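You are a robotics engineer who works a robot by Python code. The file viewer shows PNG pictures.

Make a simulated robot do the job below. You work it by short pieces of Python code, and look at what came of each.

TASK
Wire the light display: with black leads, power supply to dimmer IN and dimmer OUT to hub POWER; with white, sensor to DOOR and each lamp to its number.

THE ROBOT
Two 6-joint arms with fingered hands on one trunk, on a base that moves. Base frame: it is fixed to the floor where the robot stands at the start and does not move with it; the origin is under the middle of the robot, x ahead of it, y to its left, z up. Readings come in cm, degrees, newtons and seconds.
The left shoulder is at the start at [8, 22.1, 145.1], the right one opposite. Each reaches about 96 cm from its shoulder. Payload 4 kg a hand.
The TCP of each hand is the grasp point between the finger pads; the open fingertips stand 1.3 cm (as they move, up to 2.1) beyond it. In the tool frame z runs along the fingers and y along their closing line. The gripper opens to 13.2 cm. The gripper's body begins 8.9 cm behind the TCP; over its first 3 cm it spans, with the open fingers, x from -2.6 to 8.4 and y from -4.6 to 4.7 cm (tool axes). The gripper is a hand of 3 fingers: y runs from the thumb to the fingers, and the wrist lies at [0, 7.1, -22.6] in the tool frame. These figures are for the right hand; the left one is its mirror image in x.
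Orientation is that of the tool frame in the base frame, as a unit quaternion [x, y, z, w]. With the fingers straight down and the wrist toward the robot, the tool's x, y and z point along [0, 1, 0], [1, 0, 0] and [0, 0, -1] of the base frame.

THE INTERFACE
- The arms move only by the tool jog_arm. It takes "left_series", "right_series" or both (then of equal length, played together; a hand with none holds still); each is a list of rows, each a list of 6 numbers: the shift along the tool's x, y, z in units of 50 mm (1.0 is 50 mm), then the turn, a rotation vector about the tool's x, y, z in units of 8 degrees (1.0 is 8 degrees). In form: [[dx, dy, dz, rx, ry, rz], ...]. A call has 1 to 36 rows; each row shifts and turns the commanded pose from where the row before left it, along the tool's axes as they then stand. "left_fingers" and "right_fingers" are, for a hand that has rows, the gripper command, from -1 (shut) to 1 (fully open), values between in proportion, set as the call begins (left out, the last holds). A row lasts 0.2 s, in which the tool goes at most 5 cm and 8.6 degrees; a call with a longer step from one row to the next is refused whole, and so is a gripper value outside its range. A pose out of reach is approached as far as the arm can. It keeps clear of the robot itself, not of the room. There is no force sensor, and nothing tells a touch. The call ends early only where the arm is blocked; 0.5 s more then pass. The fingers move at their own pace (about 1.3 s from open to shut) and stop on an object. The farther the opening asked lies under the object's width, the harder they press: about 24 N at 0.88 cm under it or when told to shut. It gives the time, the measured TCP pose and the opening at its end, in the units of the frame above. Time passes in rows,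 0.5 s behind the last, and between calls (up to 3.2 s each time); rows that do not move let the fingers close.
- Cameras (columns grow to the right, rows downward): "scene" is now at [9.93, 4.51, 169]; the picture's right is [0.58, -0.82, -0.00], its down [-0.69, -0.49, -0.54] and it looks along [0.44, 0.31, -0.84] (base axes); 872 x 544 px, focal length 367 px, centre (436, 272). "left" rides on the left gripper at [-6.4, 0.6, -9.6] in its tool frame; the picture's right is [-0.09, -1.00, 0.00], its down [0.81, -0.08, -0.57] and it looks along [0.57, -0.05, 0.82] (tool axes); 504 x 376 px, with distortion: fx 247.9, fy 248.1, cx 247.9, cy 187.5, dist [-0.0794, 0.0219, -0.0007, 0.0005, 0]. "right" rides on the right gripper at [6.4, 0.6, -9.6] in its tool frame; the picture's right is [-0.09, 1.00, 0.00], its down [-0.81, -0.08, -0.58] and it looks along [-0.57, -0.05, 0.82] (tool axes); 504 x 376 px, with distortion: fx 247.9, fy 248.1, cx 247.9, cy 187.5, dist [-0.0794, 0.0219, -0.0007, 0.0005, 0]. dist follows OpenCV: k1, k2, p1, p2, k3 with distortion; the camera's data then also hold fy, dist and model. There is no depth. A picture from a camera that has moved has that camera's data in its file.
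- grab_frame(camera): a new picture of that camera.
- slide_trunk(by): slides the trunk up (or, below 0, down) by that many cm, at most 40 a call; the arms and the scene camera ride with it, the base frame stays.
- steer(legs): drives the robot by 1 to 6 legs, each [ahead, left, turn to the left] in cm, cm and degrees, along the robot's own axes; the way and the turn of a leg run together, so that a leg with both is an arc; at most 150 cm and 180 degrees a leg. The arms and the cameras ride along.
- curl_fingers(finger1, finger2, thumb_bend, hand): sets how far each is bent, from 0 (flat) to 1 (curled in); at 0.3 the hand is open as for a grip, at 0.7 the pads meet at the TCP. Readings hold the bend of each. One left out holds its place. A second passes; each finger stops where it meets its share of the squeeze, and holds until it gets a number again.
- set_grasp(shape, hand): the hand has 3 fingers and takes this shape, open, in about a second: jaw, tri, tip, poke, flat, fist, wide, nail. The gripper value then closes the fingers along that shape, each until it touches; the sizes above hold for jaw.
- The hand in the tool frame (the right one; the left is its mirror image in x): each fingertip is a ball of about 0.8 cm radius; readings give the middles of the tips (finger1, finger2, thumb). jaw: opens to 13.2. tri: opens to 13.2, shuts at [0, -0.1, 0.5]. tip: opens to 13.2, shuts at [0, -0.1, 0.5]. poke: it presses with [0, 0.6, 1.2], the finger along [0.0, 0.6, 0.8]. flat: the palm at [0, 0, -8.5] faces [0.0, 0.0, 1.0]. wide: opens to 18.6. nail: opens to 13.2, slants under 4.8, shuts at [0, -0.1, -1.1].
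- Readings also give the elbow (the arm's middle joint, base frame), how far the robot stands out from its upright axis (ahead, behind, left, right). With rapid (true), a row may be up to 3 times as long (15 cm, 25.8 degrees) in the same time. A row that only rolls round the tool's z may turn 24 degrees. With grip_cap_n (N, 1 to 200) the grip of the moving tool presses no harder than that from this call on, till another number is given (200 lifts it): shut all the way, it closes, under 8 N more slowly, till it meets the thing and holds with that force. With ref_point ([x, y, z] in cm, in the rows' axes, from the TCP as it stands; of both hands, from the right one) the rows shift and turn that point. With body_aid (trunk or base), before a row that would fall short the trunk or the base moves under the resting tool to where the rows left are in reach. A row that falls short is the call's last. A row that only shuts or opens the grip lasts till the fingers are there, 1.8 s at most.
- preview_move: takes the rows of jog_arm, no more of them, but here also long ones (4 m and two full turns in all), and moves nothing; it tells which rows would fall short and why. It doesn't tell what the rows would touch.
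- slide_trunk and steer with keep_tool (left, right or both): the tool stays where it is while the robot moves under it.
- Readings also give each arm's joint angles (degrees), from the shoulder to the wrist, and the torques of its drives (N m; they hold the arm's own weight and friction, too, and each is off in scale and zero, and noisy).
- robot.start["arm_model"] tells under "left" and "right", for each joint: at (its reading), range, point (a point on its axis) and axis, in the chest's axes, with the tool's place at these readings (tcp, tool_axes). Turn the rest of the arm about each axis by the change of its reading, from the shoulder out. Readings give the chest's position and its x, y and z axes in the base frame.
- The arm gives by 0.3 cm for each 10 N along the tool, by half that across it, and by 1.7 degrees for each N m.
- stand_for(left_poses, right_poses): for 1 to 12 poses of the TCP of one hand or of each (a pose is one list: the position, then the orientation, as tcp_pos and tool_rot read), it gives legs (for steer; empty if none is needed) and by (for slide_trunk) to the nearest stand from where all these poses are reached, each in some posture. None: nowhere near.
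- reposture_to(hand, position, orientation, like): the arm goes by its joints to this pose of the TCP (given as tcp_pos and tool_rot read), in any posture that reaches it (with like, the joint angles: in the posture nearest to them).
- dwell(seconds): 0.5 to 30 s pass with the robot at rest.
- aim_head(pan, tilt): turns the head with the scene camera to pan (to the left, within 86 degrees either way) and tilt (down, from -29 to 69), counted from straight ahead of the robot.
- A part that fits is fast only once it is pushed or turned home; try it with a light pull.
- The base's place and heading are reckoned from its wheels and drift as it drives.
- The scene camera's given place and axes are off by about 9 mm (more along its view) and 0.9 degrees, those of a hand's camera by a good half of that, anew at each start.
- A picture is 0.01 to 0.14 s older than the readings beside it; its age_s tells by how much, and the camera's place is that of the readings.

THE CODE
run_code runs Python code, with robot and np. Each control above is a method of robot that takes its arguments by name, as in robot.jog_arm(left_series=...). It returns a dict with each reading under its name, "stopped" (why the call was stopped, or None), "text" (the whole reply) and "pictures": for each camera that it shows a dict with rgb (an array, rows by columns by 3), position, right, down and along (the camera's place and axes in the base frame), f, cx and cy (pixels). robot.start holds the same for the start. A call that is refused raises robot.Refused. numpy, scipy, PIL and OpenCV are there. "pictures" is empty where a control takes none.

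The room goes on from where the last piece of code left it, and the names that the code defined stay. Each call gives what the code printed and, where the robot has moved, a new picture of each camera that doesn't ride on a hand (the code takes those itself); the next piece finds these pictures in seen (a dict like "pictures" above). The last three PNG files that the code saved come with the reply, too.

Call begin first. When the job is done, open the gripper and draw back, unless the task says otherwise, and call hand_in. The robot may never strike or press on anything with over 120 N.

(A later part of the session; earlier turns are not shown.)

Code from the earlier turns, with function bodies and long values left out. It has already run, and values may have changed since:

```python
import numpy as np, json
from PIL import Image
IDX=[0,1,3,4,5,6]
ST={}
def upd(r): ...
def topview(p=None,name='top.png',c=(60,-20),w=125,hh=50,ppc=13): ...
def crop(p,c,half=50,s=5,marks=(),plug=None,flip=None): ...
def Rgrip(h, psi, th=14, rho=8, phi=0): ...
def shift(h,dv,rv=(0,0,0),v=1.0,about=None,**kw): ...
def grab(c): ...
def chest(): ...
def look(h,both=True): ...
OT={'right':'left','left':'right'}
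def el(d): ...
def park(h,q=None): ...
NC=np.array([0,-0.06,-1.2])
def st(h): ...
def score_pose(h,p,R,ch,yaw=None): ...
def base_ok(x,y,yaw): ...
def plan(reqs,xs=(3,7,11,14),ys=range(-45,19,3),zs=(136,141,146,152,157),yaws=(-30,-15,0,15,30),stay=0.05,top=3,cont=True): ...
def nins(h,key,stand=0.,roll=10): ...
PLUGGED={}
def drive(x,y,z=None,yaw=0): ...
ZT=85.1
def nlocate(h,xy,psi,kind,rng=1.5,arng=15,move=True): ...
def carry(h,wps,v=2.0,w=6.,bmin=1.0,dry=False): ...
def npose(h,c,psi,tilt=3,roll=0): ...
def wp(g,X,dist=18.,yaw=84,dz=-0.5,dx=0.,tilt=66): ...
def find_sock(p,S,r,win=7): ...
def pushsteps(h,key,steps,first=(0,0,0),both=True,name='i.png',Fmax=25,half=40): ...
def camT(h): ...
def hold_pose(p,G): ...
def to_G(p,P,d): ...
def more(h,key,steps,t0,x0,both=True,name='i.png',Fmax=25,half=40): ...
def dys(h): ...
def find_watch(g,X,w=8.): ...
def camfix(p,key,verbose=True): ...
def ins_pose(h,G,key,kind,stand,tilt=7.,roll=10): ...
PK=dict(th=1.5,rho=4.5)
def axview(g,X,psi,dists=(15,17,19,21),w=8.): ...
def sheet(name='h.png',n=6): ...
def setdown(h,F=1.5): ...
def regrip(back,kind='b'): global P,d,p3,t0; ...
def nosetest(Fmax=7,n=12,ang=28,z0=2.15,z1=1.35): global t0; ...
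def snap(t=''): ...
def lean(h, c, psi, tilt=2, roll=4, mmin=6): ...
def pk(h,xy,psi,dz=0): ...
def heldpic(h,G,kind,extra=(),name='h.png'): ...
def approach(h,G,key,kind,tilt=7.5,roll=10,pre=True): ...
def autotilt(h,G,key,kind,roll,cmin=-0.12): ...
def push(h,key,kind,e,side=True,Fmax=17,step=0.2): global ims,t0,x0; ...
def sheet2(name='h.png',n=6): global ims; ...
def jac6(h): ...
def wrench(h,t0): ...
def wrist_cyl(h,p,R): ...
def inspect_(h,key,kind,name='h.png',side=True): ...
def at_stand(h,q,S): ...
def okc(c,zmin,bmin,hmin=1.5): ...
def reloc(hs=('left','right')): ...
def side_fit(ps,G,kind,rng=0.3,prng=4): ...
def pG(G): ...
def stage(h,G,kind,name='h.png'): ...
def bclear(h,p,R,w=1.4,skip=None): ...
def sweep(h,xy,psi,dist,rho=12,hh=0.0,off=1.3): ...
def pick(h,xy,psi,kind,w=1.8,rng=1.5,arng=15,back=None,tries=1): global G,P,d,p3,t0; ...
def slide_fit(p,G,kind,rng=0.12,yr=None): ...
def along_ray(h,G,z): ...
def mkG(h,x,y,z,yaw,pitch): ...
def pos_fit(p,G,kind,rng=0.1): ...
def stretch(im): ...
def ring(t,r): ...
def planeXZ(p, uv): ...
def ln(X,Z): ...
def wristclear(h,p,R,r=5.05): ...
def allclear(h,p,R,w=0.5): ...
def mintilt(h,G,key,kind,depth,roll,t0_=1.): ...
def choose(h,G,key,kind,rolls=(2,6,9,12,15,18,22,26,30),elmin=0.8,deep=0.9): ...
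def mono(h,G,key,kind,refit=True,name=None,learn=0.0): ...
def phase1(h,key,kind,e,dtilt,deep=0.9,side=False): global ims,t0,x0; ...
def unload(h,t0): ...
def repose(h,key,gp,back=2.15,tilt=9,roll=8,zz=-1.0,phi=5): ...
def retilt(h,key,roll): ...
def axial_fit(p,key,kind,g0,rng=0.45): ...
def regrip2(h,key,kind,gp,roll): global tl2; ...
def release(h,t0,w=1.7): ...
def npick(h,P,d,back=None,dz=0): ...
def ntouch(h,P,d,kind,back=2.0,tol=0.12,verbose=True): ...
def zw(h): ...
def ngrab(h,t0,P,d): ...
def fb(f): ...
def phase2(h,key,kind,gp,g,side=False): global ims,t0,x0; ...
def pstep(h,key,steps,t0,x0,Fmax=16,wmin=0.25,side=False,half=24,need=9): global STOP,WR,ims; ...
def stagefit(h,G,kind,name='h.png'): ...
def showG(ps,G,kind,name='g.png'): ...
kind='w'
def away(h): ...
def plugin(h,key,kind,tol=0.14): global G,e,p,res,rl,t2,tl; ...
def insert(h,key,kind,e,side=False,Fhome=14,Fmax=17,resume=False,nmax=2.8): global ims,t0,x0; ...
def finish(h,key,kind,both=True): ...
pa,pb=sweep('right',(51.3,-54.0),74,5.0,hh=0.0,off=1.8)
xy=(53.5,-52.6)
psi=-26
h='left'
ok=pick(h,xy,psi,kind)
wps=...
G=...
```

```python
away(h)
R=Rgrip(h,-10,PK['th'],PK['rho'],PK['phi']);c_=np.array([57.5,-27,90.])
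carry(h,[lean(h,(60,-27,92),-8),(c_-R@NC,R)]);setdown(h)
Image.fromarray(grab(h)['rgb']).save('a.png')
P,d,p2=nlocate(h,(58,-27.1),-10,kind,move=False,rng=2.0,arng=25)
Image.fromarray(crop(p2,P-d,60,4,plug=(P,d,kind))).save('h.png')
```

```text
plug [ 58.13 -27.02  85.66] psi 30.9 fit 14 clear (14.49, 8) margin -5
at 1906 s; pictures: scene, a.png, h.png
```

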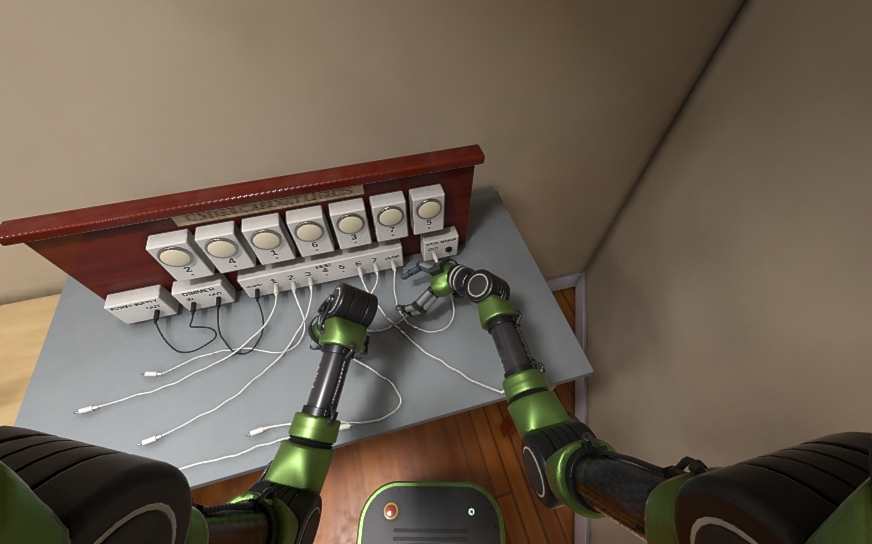

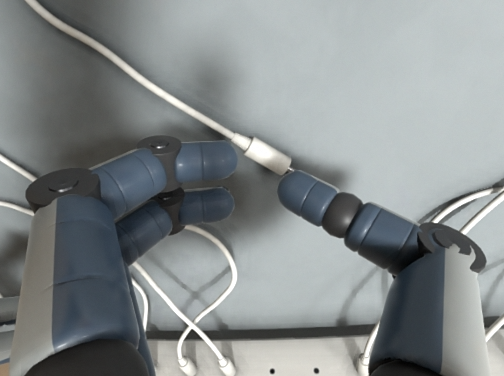

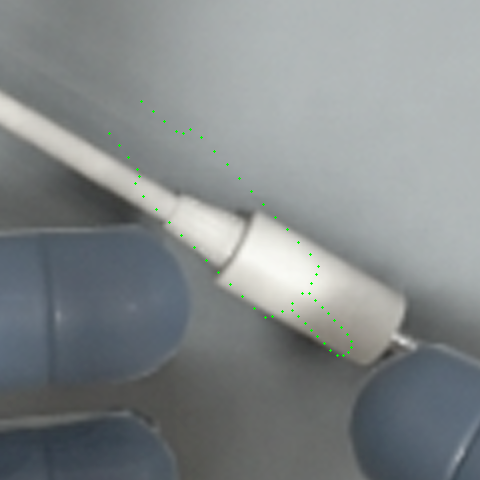

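```python
shift('left',(0,0,5),v=2);park('right');park('left');drive(14,-20,146.5,0);print(reloc());p=topview()
```

```text
chest [ 14.2 -19.7 146.5] 0.2
localize [-0.022  0.066  0.104 -0.185] n [0, 3] rms 0.14
[-0.022  0.066  0.104 -0.185]
at 1918 s; pictures: scene, top.png
```

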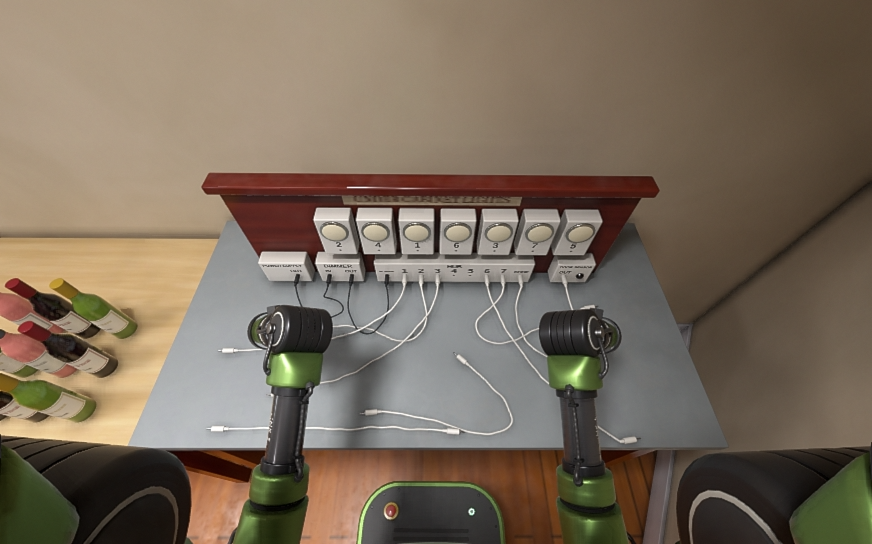

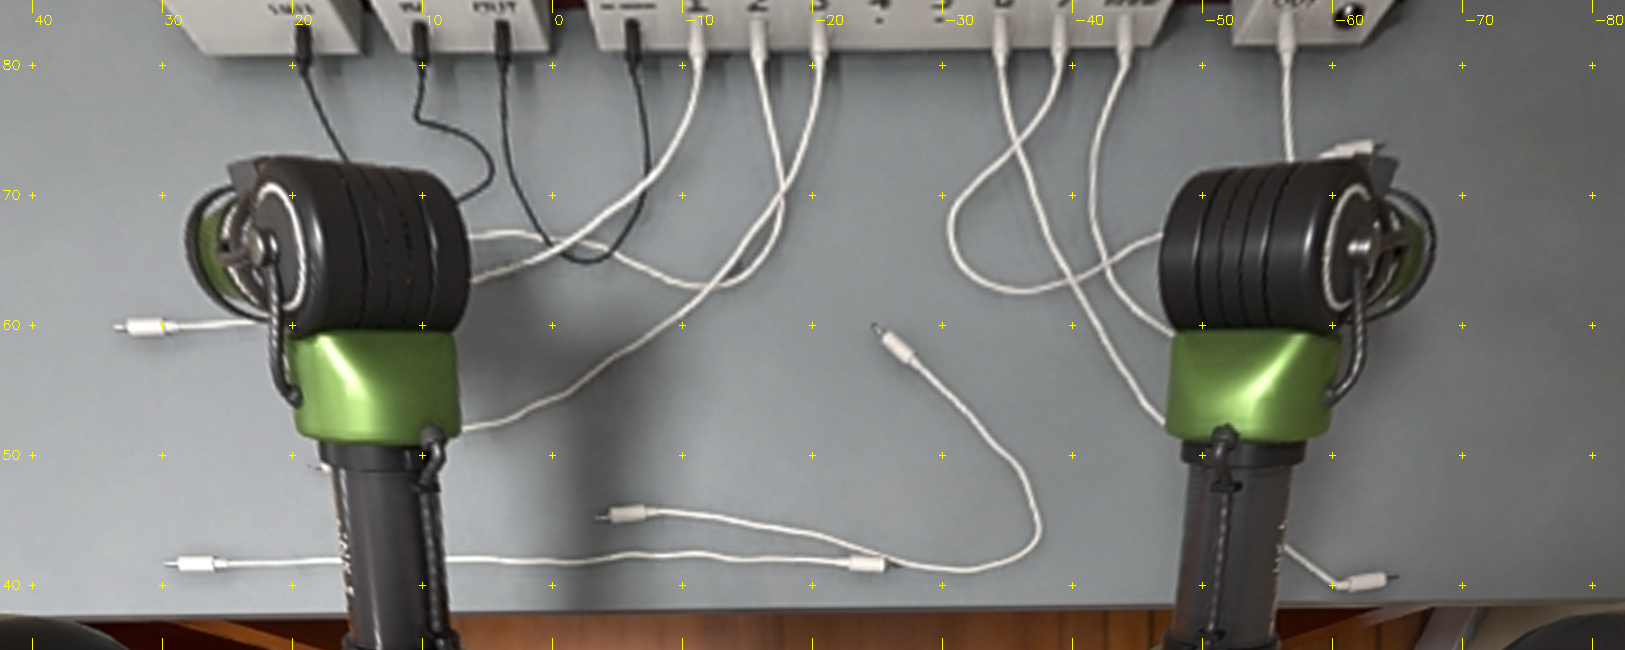

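```python
h='right';key='H5';xy=(58.3,-26.5);psi=47
rq=[pk(h,xy,psi),pk(h,xy,psi,4),nins(h,key,0),nins(h,key,4)];print([round(score_pose(*r,chest()[0])[0]) for r in rq])
ok=pick(h,xy,psi,kind)
wps=[lean(h,(58.5,-26.3,90.5),47),lean(h,(62,-25,93.5),30),lean(h,(66,-26,94),10),lean(h,(67,-27,93),0,tilt=5,roll=8)]
print(carry(h,wps,dry=True))
if ok: carry(h,wps);print(ST[h+'_width']);G=stage(h,G,kind,'s.png')
```

```text
[18, 18, 25, 21]
plug [ 58.95 -25.64  85.66] psi 48.0 fit 29 clear (12.04, 2) margin 18
touch F [-0.3  2.1 -4.4] z [86.18 86.19 86.21] back 1.61 lat 0.11 dpsi -0.3 fit 22
touch F [-2.4  1.6 -4.1] z [86.38 86.39 86.35] back 1.54 lat 0.01 dpsi -0.1 fit 24
touch F [ 0.4  1.8 -5. ] z [86.32 86.34 86.23] back 1.63 lat 0.04 dpsi 0.1 fit 23
touch F [-0.3  0.5 -3.5] z [86.1  86.11 86.13] back 1.75 lat -0.03 dpsi -0.3 fit 23
shut w 0.66 up w 0.63 dy 1.92 1.81
G [-1.79 -0.24 -0.84] yaw -6.5 pitch 2.7
OK
(0, array([ -23.483,   14.253,    0.   ,   88.131,  -33.337, -107.133,  -76.049]), array([ 89.6,   8. , -47.9, -16. ,  14.8]))
0.63
watch (21, 75, -0.8, -2, 56) m 11 [ 89.8   1.9 -20.2   6.6   2.4]
prior G [-1.88 -0.2  -0.76] yaw -6.5 pitch 2.7 | side G [-1.72 -0.21 -0.92] yaw -6.6 pitch 1.1 [-0.22 -1.67 -0.  ] fit 11 w 0.62
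at 1950 s; pictures: scene, h.png, s.png
```

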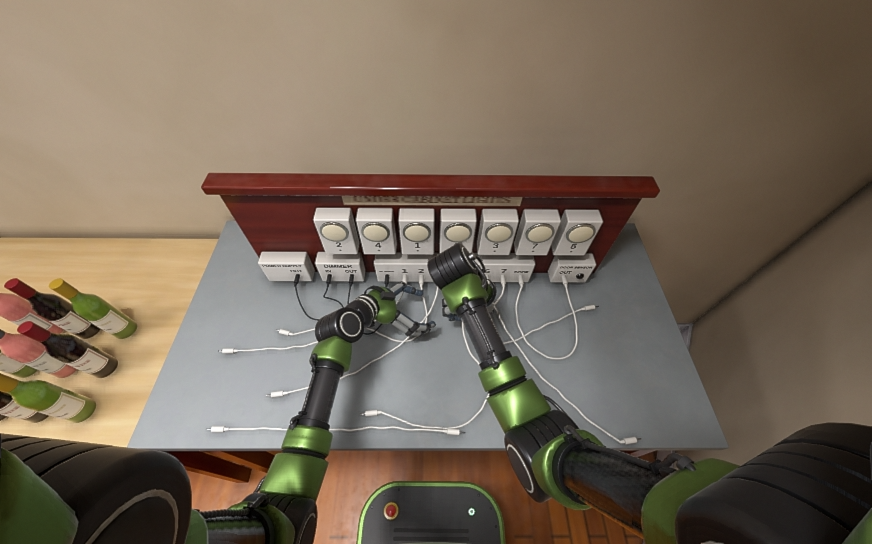

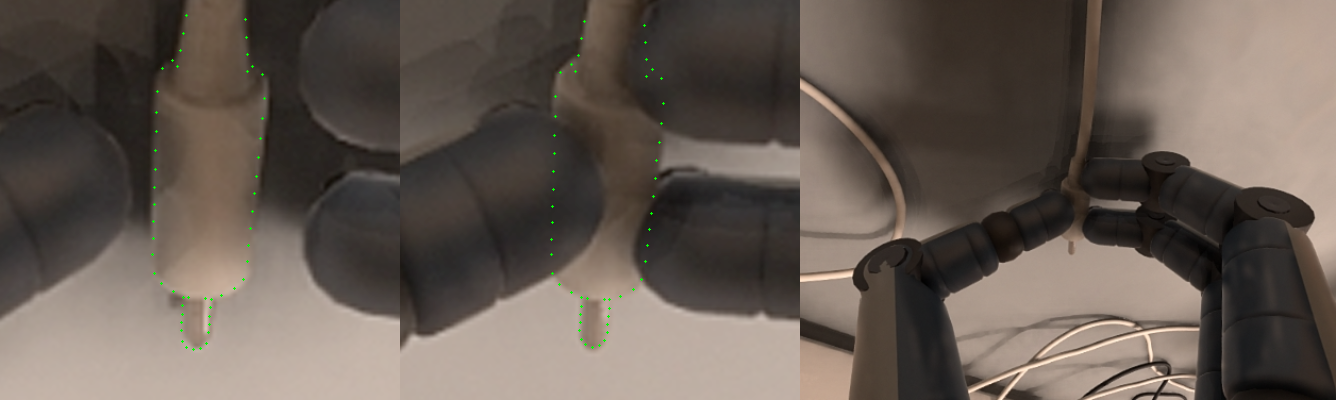

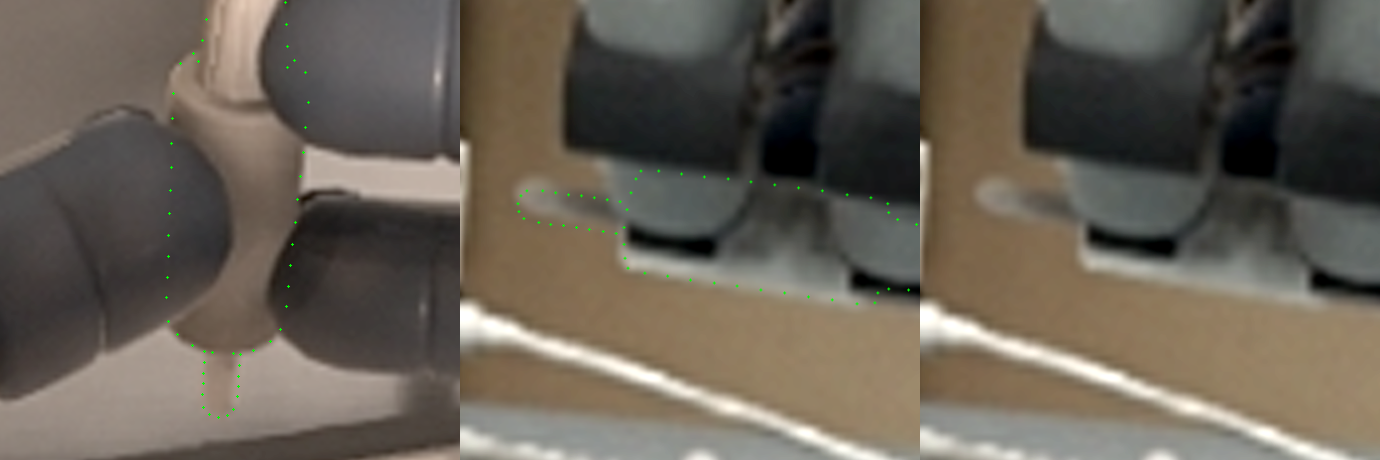

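```python
G=mkG(h,1.76,-0.21,-0.9,-6.0,-0.2);pa=look(h,False)[0];G,x=pos_fit(pa,G,kind,0.06);print(pG(G));showG([pa,grab(OT[h])],G,kind)
for r_ in (2,6,12,18,22,26,30):
    try: choose(h,G,key,kind,rolls=(r_,))
    except Exception as ex: print(r_,'none')
```

```text
G [-1.77 -0.19 -0.9 ] yaw -6.0 pitch -0.2
tilt in, deep, roll (5.75, 7.5, 2, 'el 5.7 -> 7.4 margin 20')
tilt in, deep, roll (6.25, 8.0, 6, 'el 5.7 -> 7.5 margin 21')
12 none
18 none
22 none
26 none
30 none
at 1950 s; pictures: g.png
```

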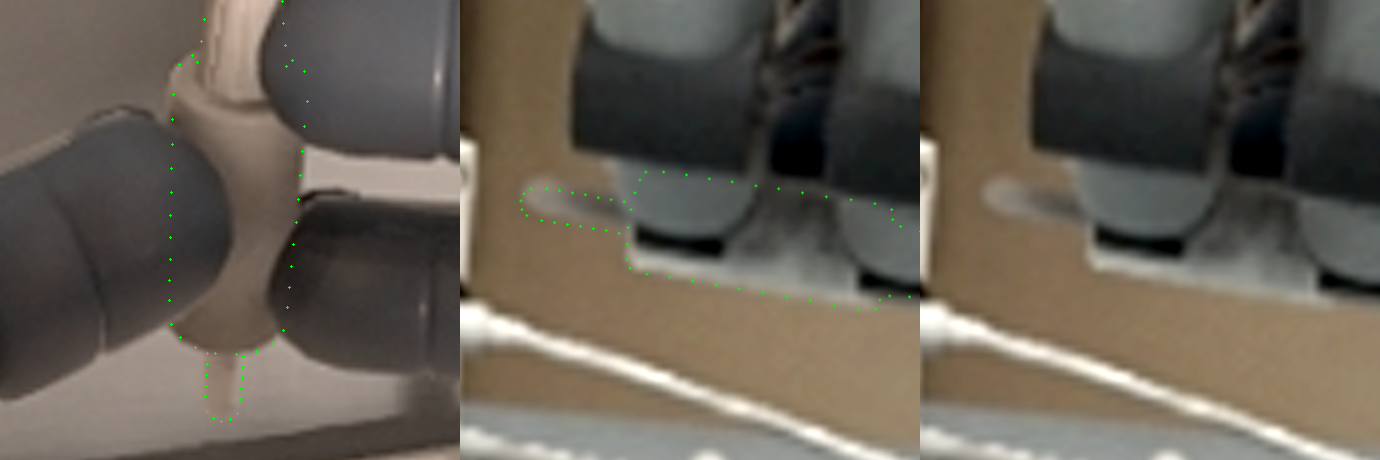

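```python
G=mkG(h,1.76,-0.21,-0.9,-6.0,0.4);G,x=pos_fit(pa,G,kind,0.06);print(pG(G))
for r_ in (6,12,15,18,20,22,26,30,34):
    try: choose(h,G,'H4',kind,rolls=(r_,))
    except Exception as ex:
        print(r_,'none',[bclear(h,*ins_pose(h,G,'H4',kind,s_,7,r_),w_) for s_,w_ in ((-0.3,0.5),(-0.9,1.7))])
Gl=mkG('left',1.75,-0.3,-0.68,-6.3,2.8)
for k_ in ('H4','H5'):
    PLUGGED['H5' if k_=='H4' else 'H4']=1
    for r_ in (12,15,18,20,22,26,30,34):
        print(k_,r_,[bclear('left',*ins_pose('left',Gl,k_,kind,s_,7,r_),w_) for s_,w_ in ((-0.3,0.5),(-0.9,1.7))],mintilt('left',Gl,k_,kind,0.3,r_))
    PLUGGED.pop('H5' if k_=='H4' else 'H4')
```

```text
G [-1.76 -0.19 -0.9 ] yaw -6.0 pitch 0.4
6 none [(-0.44, 12), (-0.65, 12)]
12 none [(-0.05, 12), (-0.16, 12)]
tilt in, deep, roll (6.75, 8.5, 15, 'el 4.5 -> 6.2 margin 22')
tilt in, deep, roll (7.25, 9.0, 18, 'el 4.6 -> 6.3 margin 24')
tilt in, deep, roll (7.5, 9.25, 20, 'el 4.6 -> 6.2 margin 24')
tilt in, deep, roll (7.5, 9.25, 22, 'el 4.3 -> 5.9 margin 25')
tilt in, deep, roll (7.5, 9.25, 26, 'el 3.7 -> 5.3 margin 26')
tilt in, deep, roll (8.25, 10.0, 30, 'el 3.7 -> 5.2 margin 27')
34 none [(-0.23, 22), (-0.75, 22)]
H4 12 [(0.2, 6), (-0.12, 1)] 5.5
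H4 15 [(0.34, 1), (-0.31, 1)] 6.25
H4 18 [(-0.01, 1), (-0.5, 1)] 6.75
H4 20 [(-0.11, 1), (-0.62, 1)] 8.0
H4 22 [(-0.21, 1), (-0.74, 1)] 8.75
H4 26 [(-0.38, 1), (-0.96, 1)] None
H4 30 [(-0.52, 1), (-1.11, 1)] None
H4 34 [(-0.61, 1), (-1.08, 1)] None
H5 12 [(0.19, 6), (-0.1, 1)] 5.0
H5 15 [(0.38, 1), (-0.29, 1)] 5.25
H5 18 [(0.02, 1), (-0.48, 1)] 5.75
H5 20 [(-0.07, 1), (-0.6, 1)] 6.0
H5 22 [(-0.17, 1), (-0.71, 1)] 8.75
H5 26 [(-0.34, 1), (-0.92, 1)] None
H5 30 [(-0.47, 1), (-1.06, 1)] None
H5 34 [(-0.55, 1), (-1.03, 1)] None
at 1950 s; pictures: none, as the robot has not moved
```

```python
key='H4';away(h);shift('left',(0,3,1),v=2);plugin(h,key,kind)
```

```text
tilt in, deep, roll (7.5, 9.25, 26, 'el 3.7 -> 5.3 margin 26')
seated clearance (-0.51, 16) open (-0.51, 16) margin 31 el 3.7
H4 gap,left,up [ 2.94 -0.1   0.15] psi -0.1 el 3.6 dt [-0.03  0.04 -0.02] 2 slide 0
H4 gap,left,up [ 1.4  -0.09 -0.03] psi -0.1 el 3.5 dt [ 0.05  0.02 -0.04] 2 slide [-0.03 -0.02]
H4 gap,left,up [0.57 0.06 0.05] psi -0.1 el 3.6 dt [ 0.02 -0.01  0.02] 1 slide 0
H4 gap,left,up [ 0.28 -0.01 -0.07] psi -0.1 el 3.5 dt [0.   0.04 0.03] 1 slide 0
w 0.6
0.17 -0.07|0.05 -0.14|F 0.7 0.2 -0.4 M0.5 w0.60
0.15 0.00|0.24 -0.06|F 0.4 0.0 -0.2 M0.6 w0.60
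0.15 0.00|0.36 -0.08|F 1.5 -0.9 -0.5 M0.6 w0.60
0.15 0.00|0.69 -0.08|F 1.4 -1.6 1.2 M0.7 w0.59
0.20 0.00|0.74 -0.04|F 4.9 -0.4 -1.0 M0.5 w0.59
0.20 0.08|0.80 -0.03|F 5.6 -1.6 0.6 M0.2 w0.55
0.20 0.01|1.07 -0.04|F 7.4 -0.1 -0.9 M0.9 w0.55
0.20 0.07|1.11 -0.04|F 11.0 0.3 0.1 M0.8 w0.59
0.20 0.07|1.06 -0.06|F 11.9 0.8 0.7 M0.8 w0.59
0.20 0.04|1.25 0.04|F 13.9 0.2 0.5 M1.0 w0.59
('part', np.float64(0.967642371138304))
at 1967 s; pictures: scene, a.png, h.png
```

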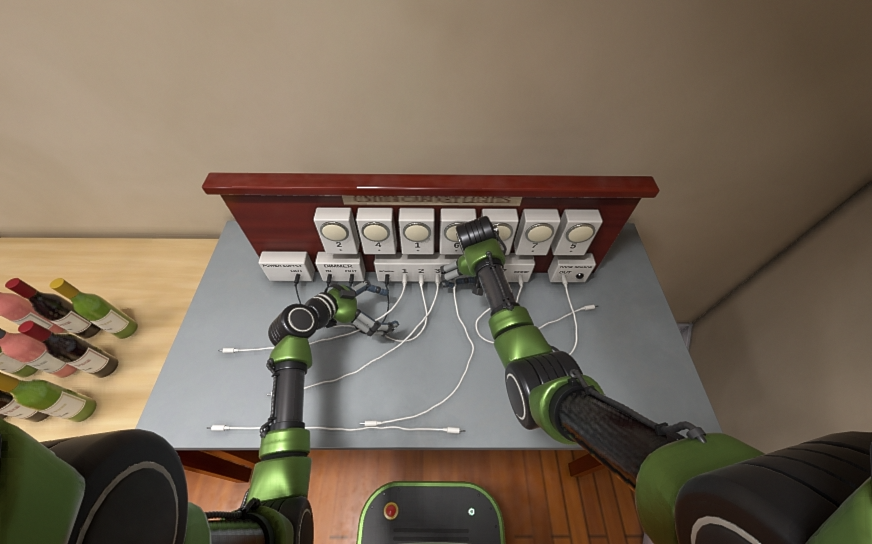

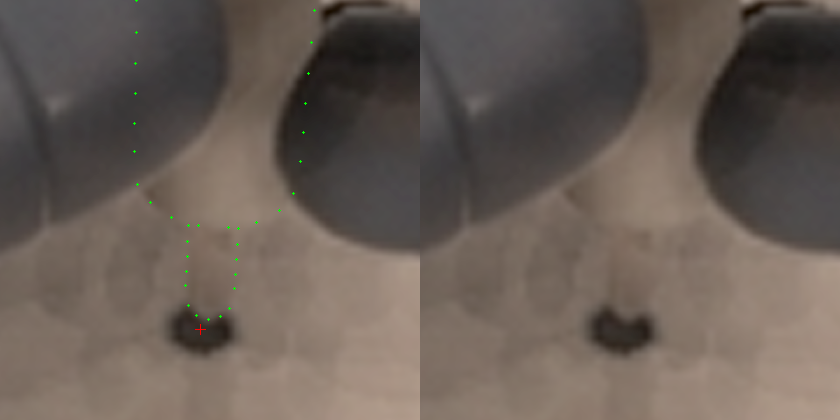

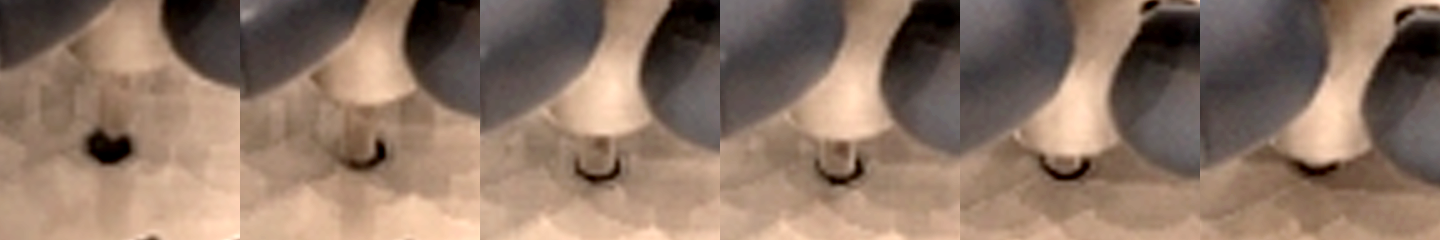

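```python
gp,g=regrip2(h,key,kind,0.48,22)
```

```text
unloaded [1.6 0.5 1.5]
tilt 8.0 gap,yaw,pitch,lat [ 0.54  0.1   0.02 -0.11] G [-1.89 -0.21 -0.72] yaw -3.3 pitch 8.4
at 1973 s; pictures: scene, g.png
```

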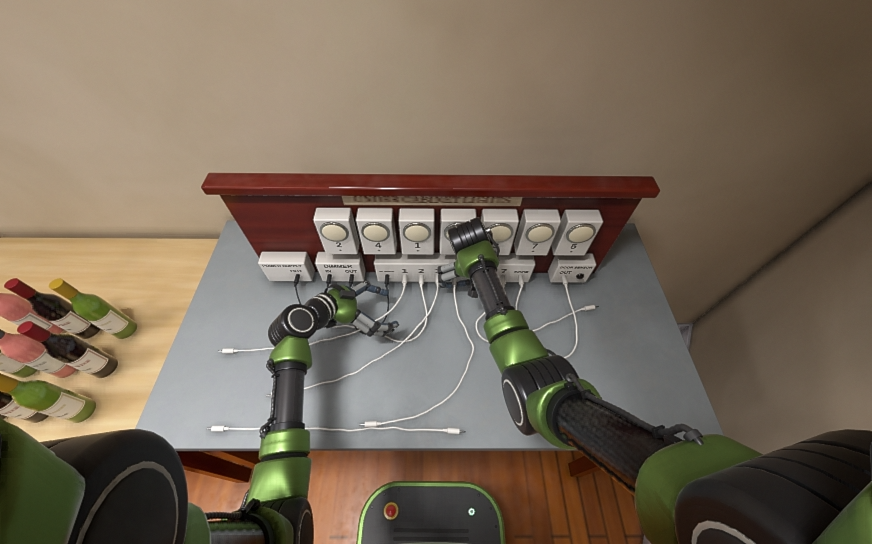

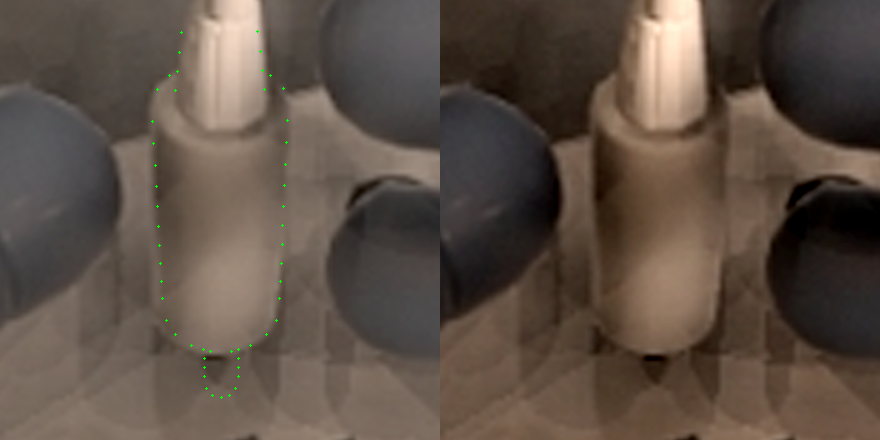

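```python
print(phase2(h,key,kind,gp,g));sheet2()
```

```text
w 0.49 [-2.3  1.2  1.4]
0.20 0.00|0.01 -0.02|F 1.9 1.3 0.0 M1.2 w0.48
0.20 0.00|0.04 -0.06|F 6.2 1.1 -0.0 M0.8 w0.48
0.20 0.03|0.17 -0.10|F 9.2 1.3 0.1 M1.1 w0.48
0.20 0.03|0.44 -0.04|F 6.4 1.2 1.3 M0.7 w0.47
0.20 -0.02|0.50 -0.12|F 7.8 0.5 -0.3 M1.4 w0.43
0.20 0.05|0.54 -0.08|F 10.6 0.8 0.1 M1.3 w0.42
0.20 0.03|0.57 -0.07|F 12.9 0.7 0.5 M1.6 w0.43
0.20 0.01|0.60 -0.03|F 16.4 0.3 -1.5 M1.5 w0.47
home 0.60 of 0.54
at 1981 s; pictures: scene, h.png
```

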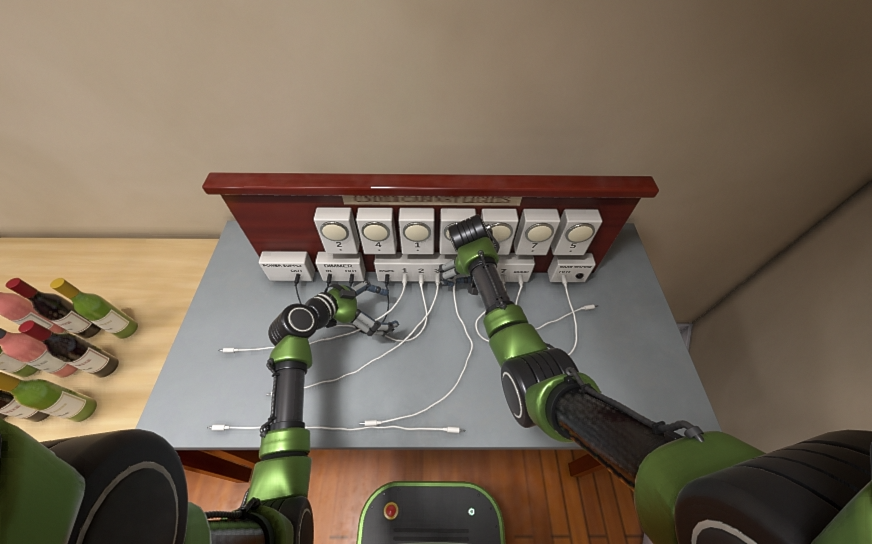

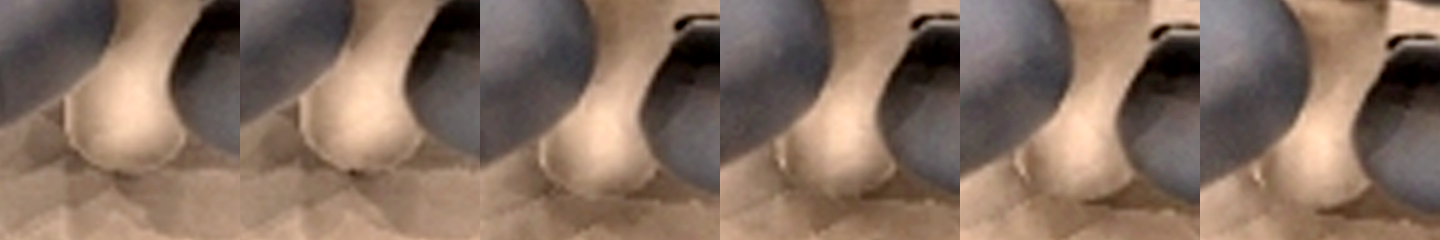

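```python
p=finish(h,key,kind)
```

```text
unloaded [-2.8 -0.7  1.3]
at 2000 s; pictures: scene, h.png, top.png
```

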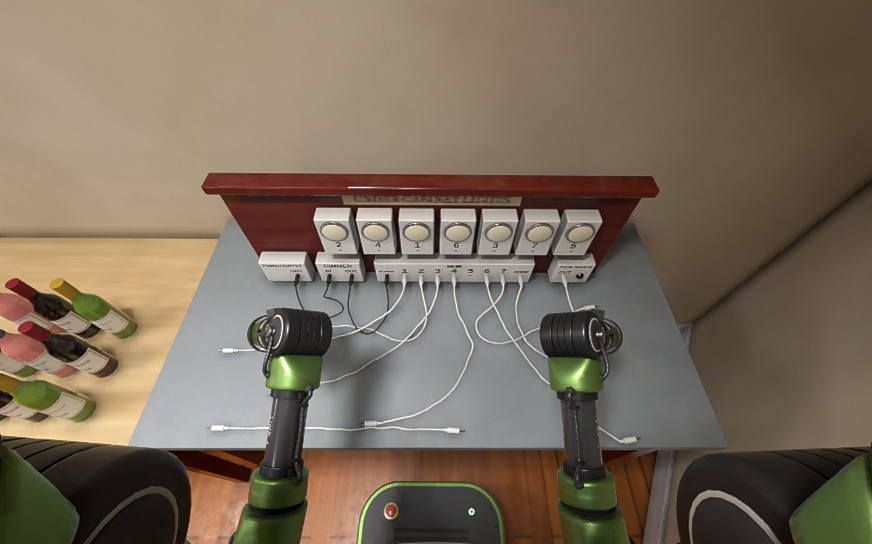

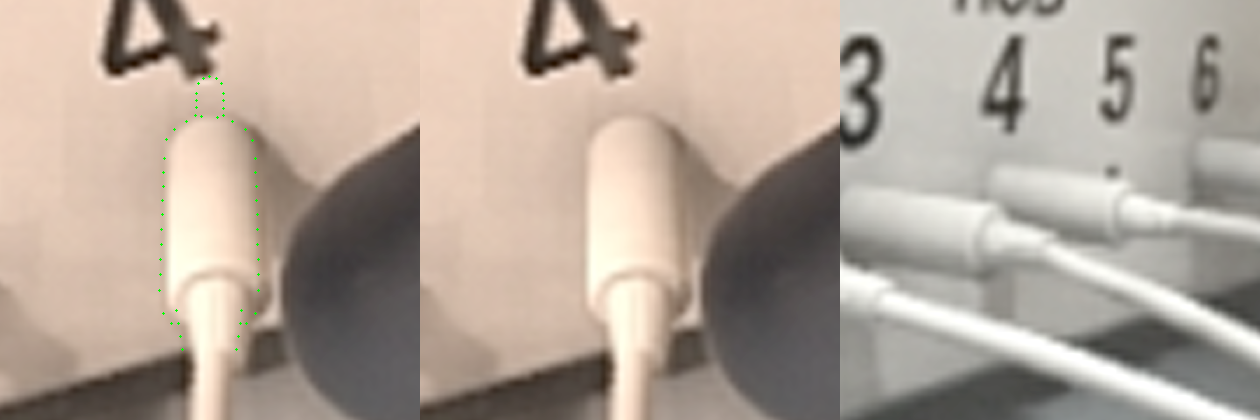

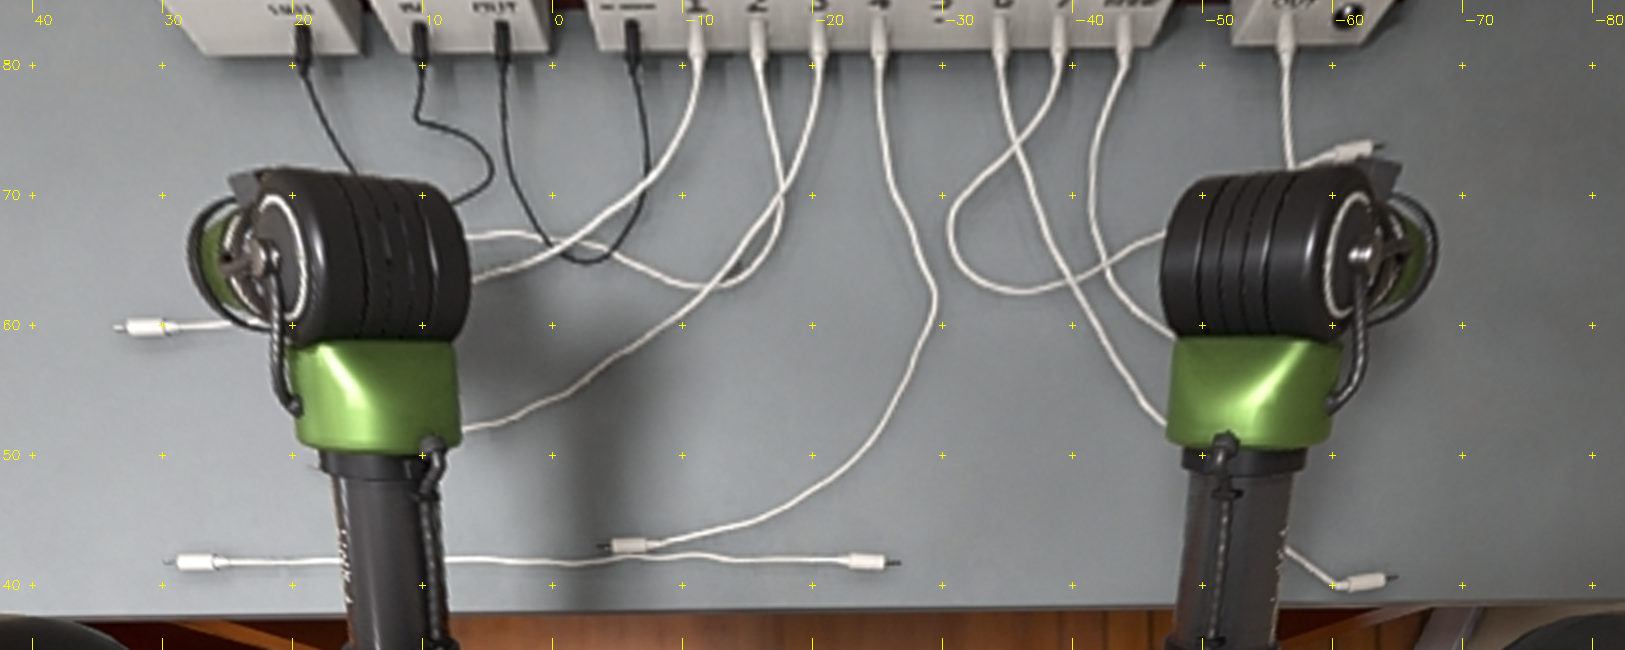

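```python
h='left';key='H5';xy=(41.8,-24.2);psi=-91
rq=[pk(h,xy,psi),pk(h,xy,psi,4),nins(h,key,0,13),nins(h,key,4,13)]
print(plan(rq,yaws=(-15,0),ys=range(-42,-15,3)))
for st_ in [(14,-30,0),(14,-33,0),(14,-36,0),(11,-33,0),(11,-30,0),(11,-27,-15)]:
    print(st_,base_ok(*st_),[round(score_pose(*r,(st_[0],st_[1],146.5),st_[2])[0]) for r in rq])
```

```text
[ 14.9  11.  -33.  146.    0. ] [[-33, -27, 118, -16, -58, -149], [-33, -27, 125, -15, -64, -151], [-20, 38, 46, -28, -86, -67], [-21, 30, 61, -28, -92, -69]]
[ 19.8   7.  -27.  146.  -15. ] [[-27, -25, 117, -22, -62, -139], [-27, -25, 124, -21, -68, -142], [-8, 38, 47, -28, -88, -64], [-10, 30, 61, -28, -94, -66]]
[ 16.7   7.  -30.  146.  -15. ] [[-21, -28, 119, -18, -58, -146], [-21, -28, 126, -17, -65, -148], [-6, 35, 52, -28, -89, -68], [-7, 28, 65, -28, -94, -69]]
(11, -33, 146, 0)
(14, -30, 0) True [3, 3, 24, 20]
(14, -33, 0) True [10, 10, 25, 20]
(14, -36, 0) True [12, 11, 25, 21]
(11, -33, 0) True [15, 15, 24, 24]
(11, -30, 0) True [9, 9, 20, 24]
(11, -27, -15) True [13, 13, 22, 17]
at 2000 s; pictures: none, as the robot has not moved
```

```python
drive(12.5,-33.5,146.5,0);print(reloc())
ok=pick(h,xy,psi,kind)
wps=[lean(h,(42.5,-24.5,92),-91),lean(h,(45,-30,98),-85),lean(h,(51,-35,101),-65),lean(h,(59,-34,99),-40),lean(h,(65,-32,95),-15),lean(h,(67,-31,93.5),0,tilt=5,roll=8)]
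print(carry(h,wps,dry=True))
```

```text
chest [ 12.5 -33.3 146.5] -0.1
localize [ 0.071 -0.048 -0.011  0.079] n [3, 0] rms 0.07
[ 0.071 -0.048 -0.011  0.079]
plug [ 41.72 -25.66  85.66] psi -93.1 fit 36 clear (26.39, 2) margin 14
touch F [-1.6 -0.2 -4.2] z [86.27 86.34 86.29] back 1.49 lat 0.02 dpsi -0.4 fit 33
touch F [ 0.1 -0.4 -5. ] z [86.13 86.2  86.15] back 1.67 lat -0.01 dpsi -0.1 fit 33
shut w 0.59 up w 0.57 dy 2.06 1.89
G [ 1.78 -0.18 -0.72] yaw -7.1 pitch 2.8
OK
(0, array([ -27.719,   19.63 ,    0.   ,   81.469,  -32.754, -108.459,  -71.557]), array([ 89.6,   7.8, -42.2, -10.5,   8.5]))
at 2020 s; pictures: scene, h.png
```

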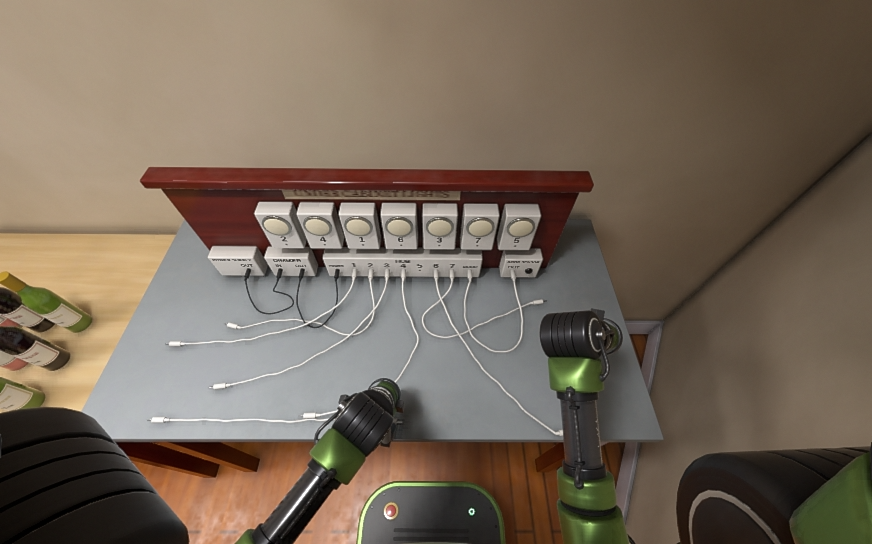

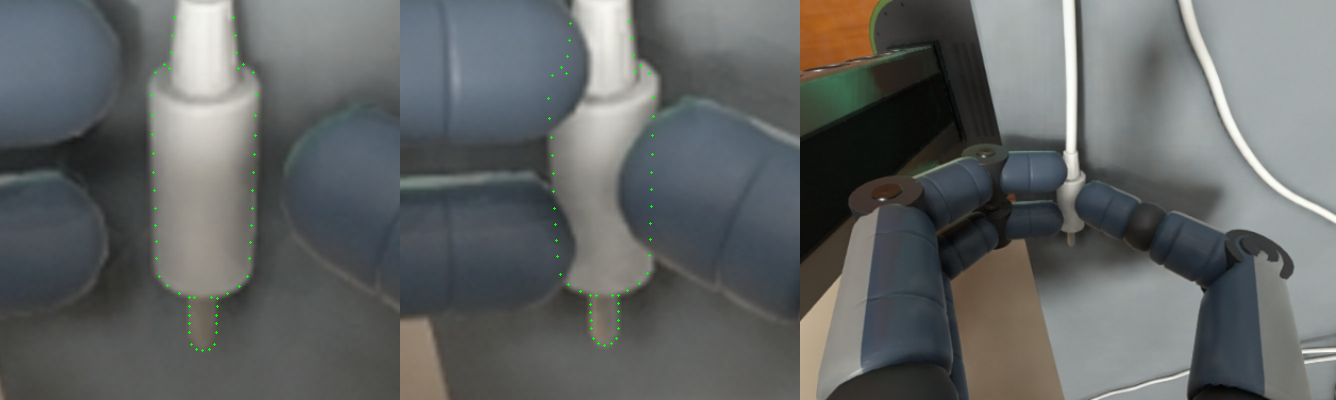

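```python
wps=[lean(h,(42.5,-24.5,92),-91),lean(h,(45,-30,97),-85),lean(h,(51,-35,99),-65),lean(h,(59,-34,98),-40),lean(h,(65,-32,95),-15),lean(h,(67,-31,93.5),0,tilt=5,roll=8)]
carry(h,wps);print(ST[h+'_width']);G=stage(h,G,kind,'s.png')
```

```text
0.49
watch (21, 75, 1.5, 0, 50) m 11 [ 91.5   2.6 -63.2 -37.9   1.9]
prior G [ 1.83 -0.23 -0.55] yaw -7.1 pitch 2.8 | side G [ 1.97 -0.24 -0.41] yaw -7.0 pitch 1.6 [ 0.2  -1.17 -0.01] fit 25 w 0.49
at 2032 s; pictures: scene, s.png
```

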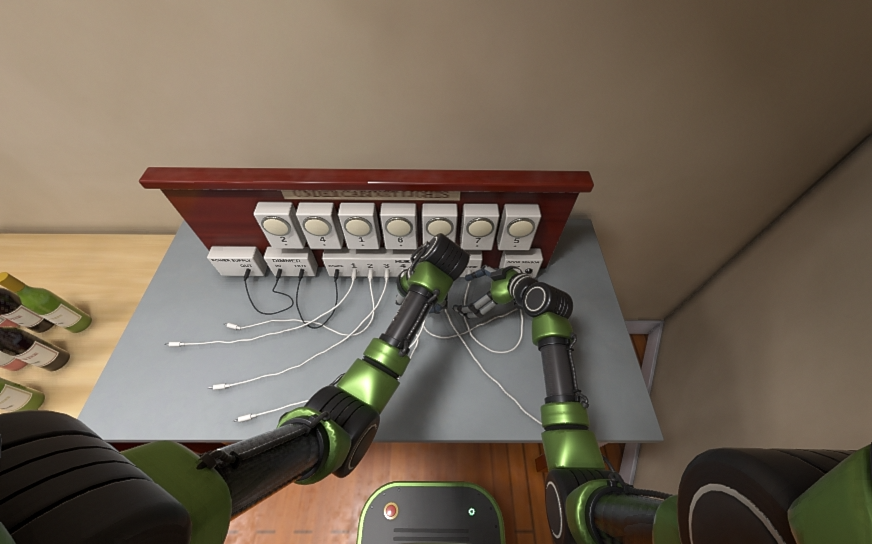

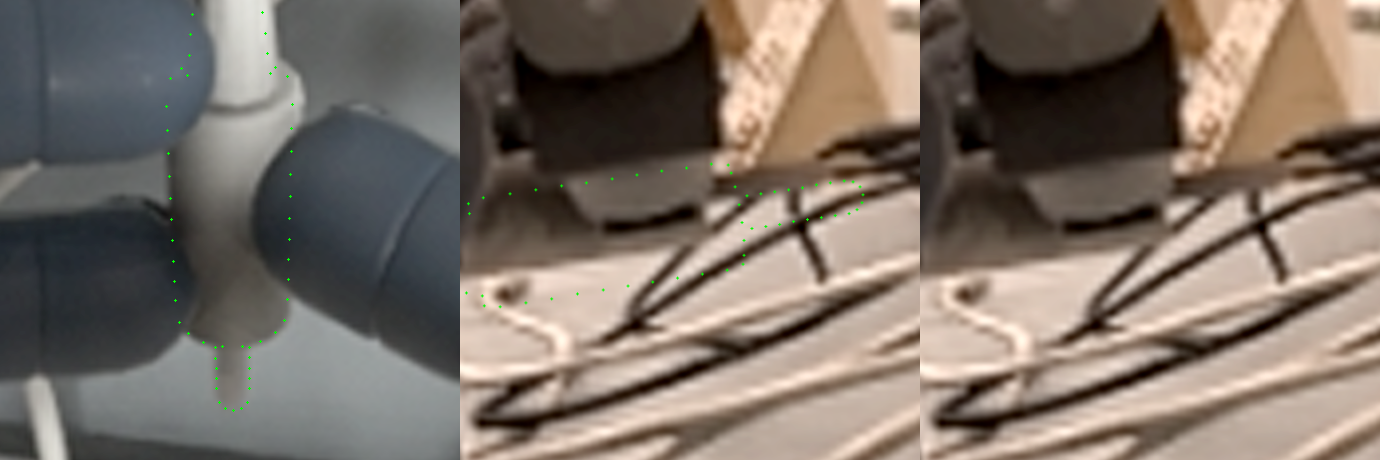

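```python
G=mkG(h,1.70,-0.24,-0.68,-5.4,2.8);pa=look(h,False)[0];G,x=pos_fit(pa,G,kind,0.08);print(pG(G));showG([pa,grab(OT[h])],G,kind)
for r_ in (9,11,12,13,14,15,17):
    tl=mintilt(h,G,key,kind,0.3,r_)
    print(r_,tl,tl and round(el(ins_pose(h,G,key,kind,0,tl,r_)[1]@G[1]),1),[bclear(h,*ins_pose(h,G,key,kind,s_,t_,r_),w_) for s_,t_,w_ in ((2,6,0.5),(-0.3,6,0.5),(-1.4,9,0.5),(-1.4,9,1.4),(-1.4,9,1.7))])
```

```text
G [ 1.72 -0.19 -0.69] yaw -5.4 pitch 2.8
9 6.0 2.3 [(0.23, 6), (0.03, 6), (-0.1, 4), (-0.24, 12), (-0.29, 12)]
11 5.5 1.6 [(0.36, 6), (0.16, 6), (-0.1, 4), (-0.11, 1), (-0.21, 1)]
12 5.25 1.3 [(0.43, 6), (0.23, 6), (-0.1, 4), (-0.17, 1), (-0.27, 1)]
13 5.5 1.4 [(0.5, 6), (0.3, 6), (-0.1, 4), (-0.24, 1), (-0.34, 1)]
14 5.5 1.3 [(0.47, 1), (0.19, 1), (-0.1, 4), (-0.3, 1), (-0.4, 1)]
15 5.5 1.2 [(0.41, 1), (0.14, 1), (-0.1, 4), (-0.36, 1), (-0.47, 1)]
17 5.5 1.0 [(0.31, 1), (0.03, 1), (-0.1, 4), (-0.48, 1), (-0.59, 1)]
at 2032 s; pictures: g.png
```

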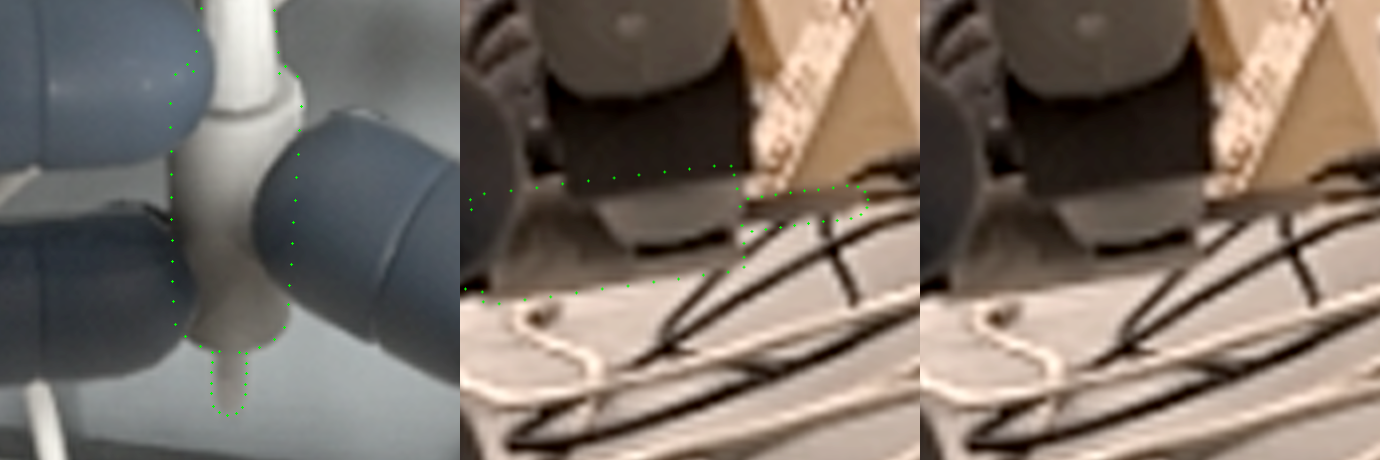

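```python
G=along_ray(h,G,-0.71);away(h);tl=5.5;rl=12;w0=ST[h+'_width']
G,e,p=approach(h,G,key,kind,tilt=tl,roll=rl)
if abs(e[1])<0.14 and abs(e[2])<0.14:
    res=insert(h,key,kind,e);print(res);sheet2()
```

```text
seated clearance (-0.53, 22) open (-0.53, 22) margin 26 el 1.5
H5 gap,left,up [ 2.96 -0.1  -0.03] psi 0.3 el 1.5 dt [-0.02 -0.03 -0.02] 1 slide 0
H5 gap,left,up [1.37 0.05 0.07] psi 0.4 el 1.5 dt [0.04 0.08 0.04] 1 slide [-0.   -0.03]
H5 gap,left,up [ 0.68  0.07 -0.  ] psi 0.3 el 1.5 dt [-0.02 -0.07 -0.02] 1 slide 0
H5 gap,left,up [ 0.35 -0.   -0.  ] psi 0.3 el 1.5 dt [-0.01 -0.04 -0.01] 1 slide 0
w 0.48
0.17 -0.00|0.23 -0.03|F 0.4 0.3 -0.1 M0.8 w0.48
0.15 0.00|0.25 -0.05|F 0.4 -0.1 -0.2 M0.6 w0.48
0.15 0.00|0.32 -0.11|F 0.5 0.1 -0.2 M0.8 w0.48
0.15 0.00|0.42 -0.06|F 1.0 -0.3 -0.5 M0.8 w0.48
0.15 0.00|0.60 0.03|F 2.0 -0.6 -0.0 M0.6 w0.48
0.15 0.00|0.70 0.02|F 3.9 -0.8 -0.8 M1.2 w0.48
0.20 0.07|0.99 0.00|F 2.8 -0.1 0.1 M0.8 w0.49
0.20 0.03|1.16 -0.03|F 6.3 -1.1 -0.5 M1.2 w0.49
0.20 0.06|1.25 -0.09|F 8.1 -0.3 -0.9 M1.3 w0.49
0.20 0.07|1.35 0.03|F 10.4 -1.0 -0.8 M0.9 w0.49
0.20 0.07|1.67 0.08|F 8.1 -0.0 0.8 M0.8 w0.49
0.20 -0.00|1.69 0.02|F 10.1 -0.8 0.1 M1.4 w0.49
0.20 0.03|1.71 0.01|F 14.4 0.2 -0.7 M1.5 w0.49
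('home', np.float64(1.3681394085684362))
at 2050 s; pictures: scene, a.png, h.png
```

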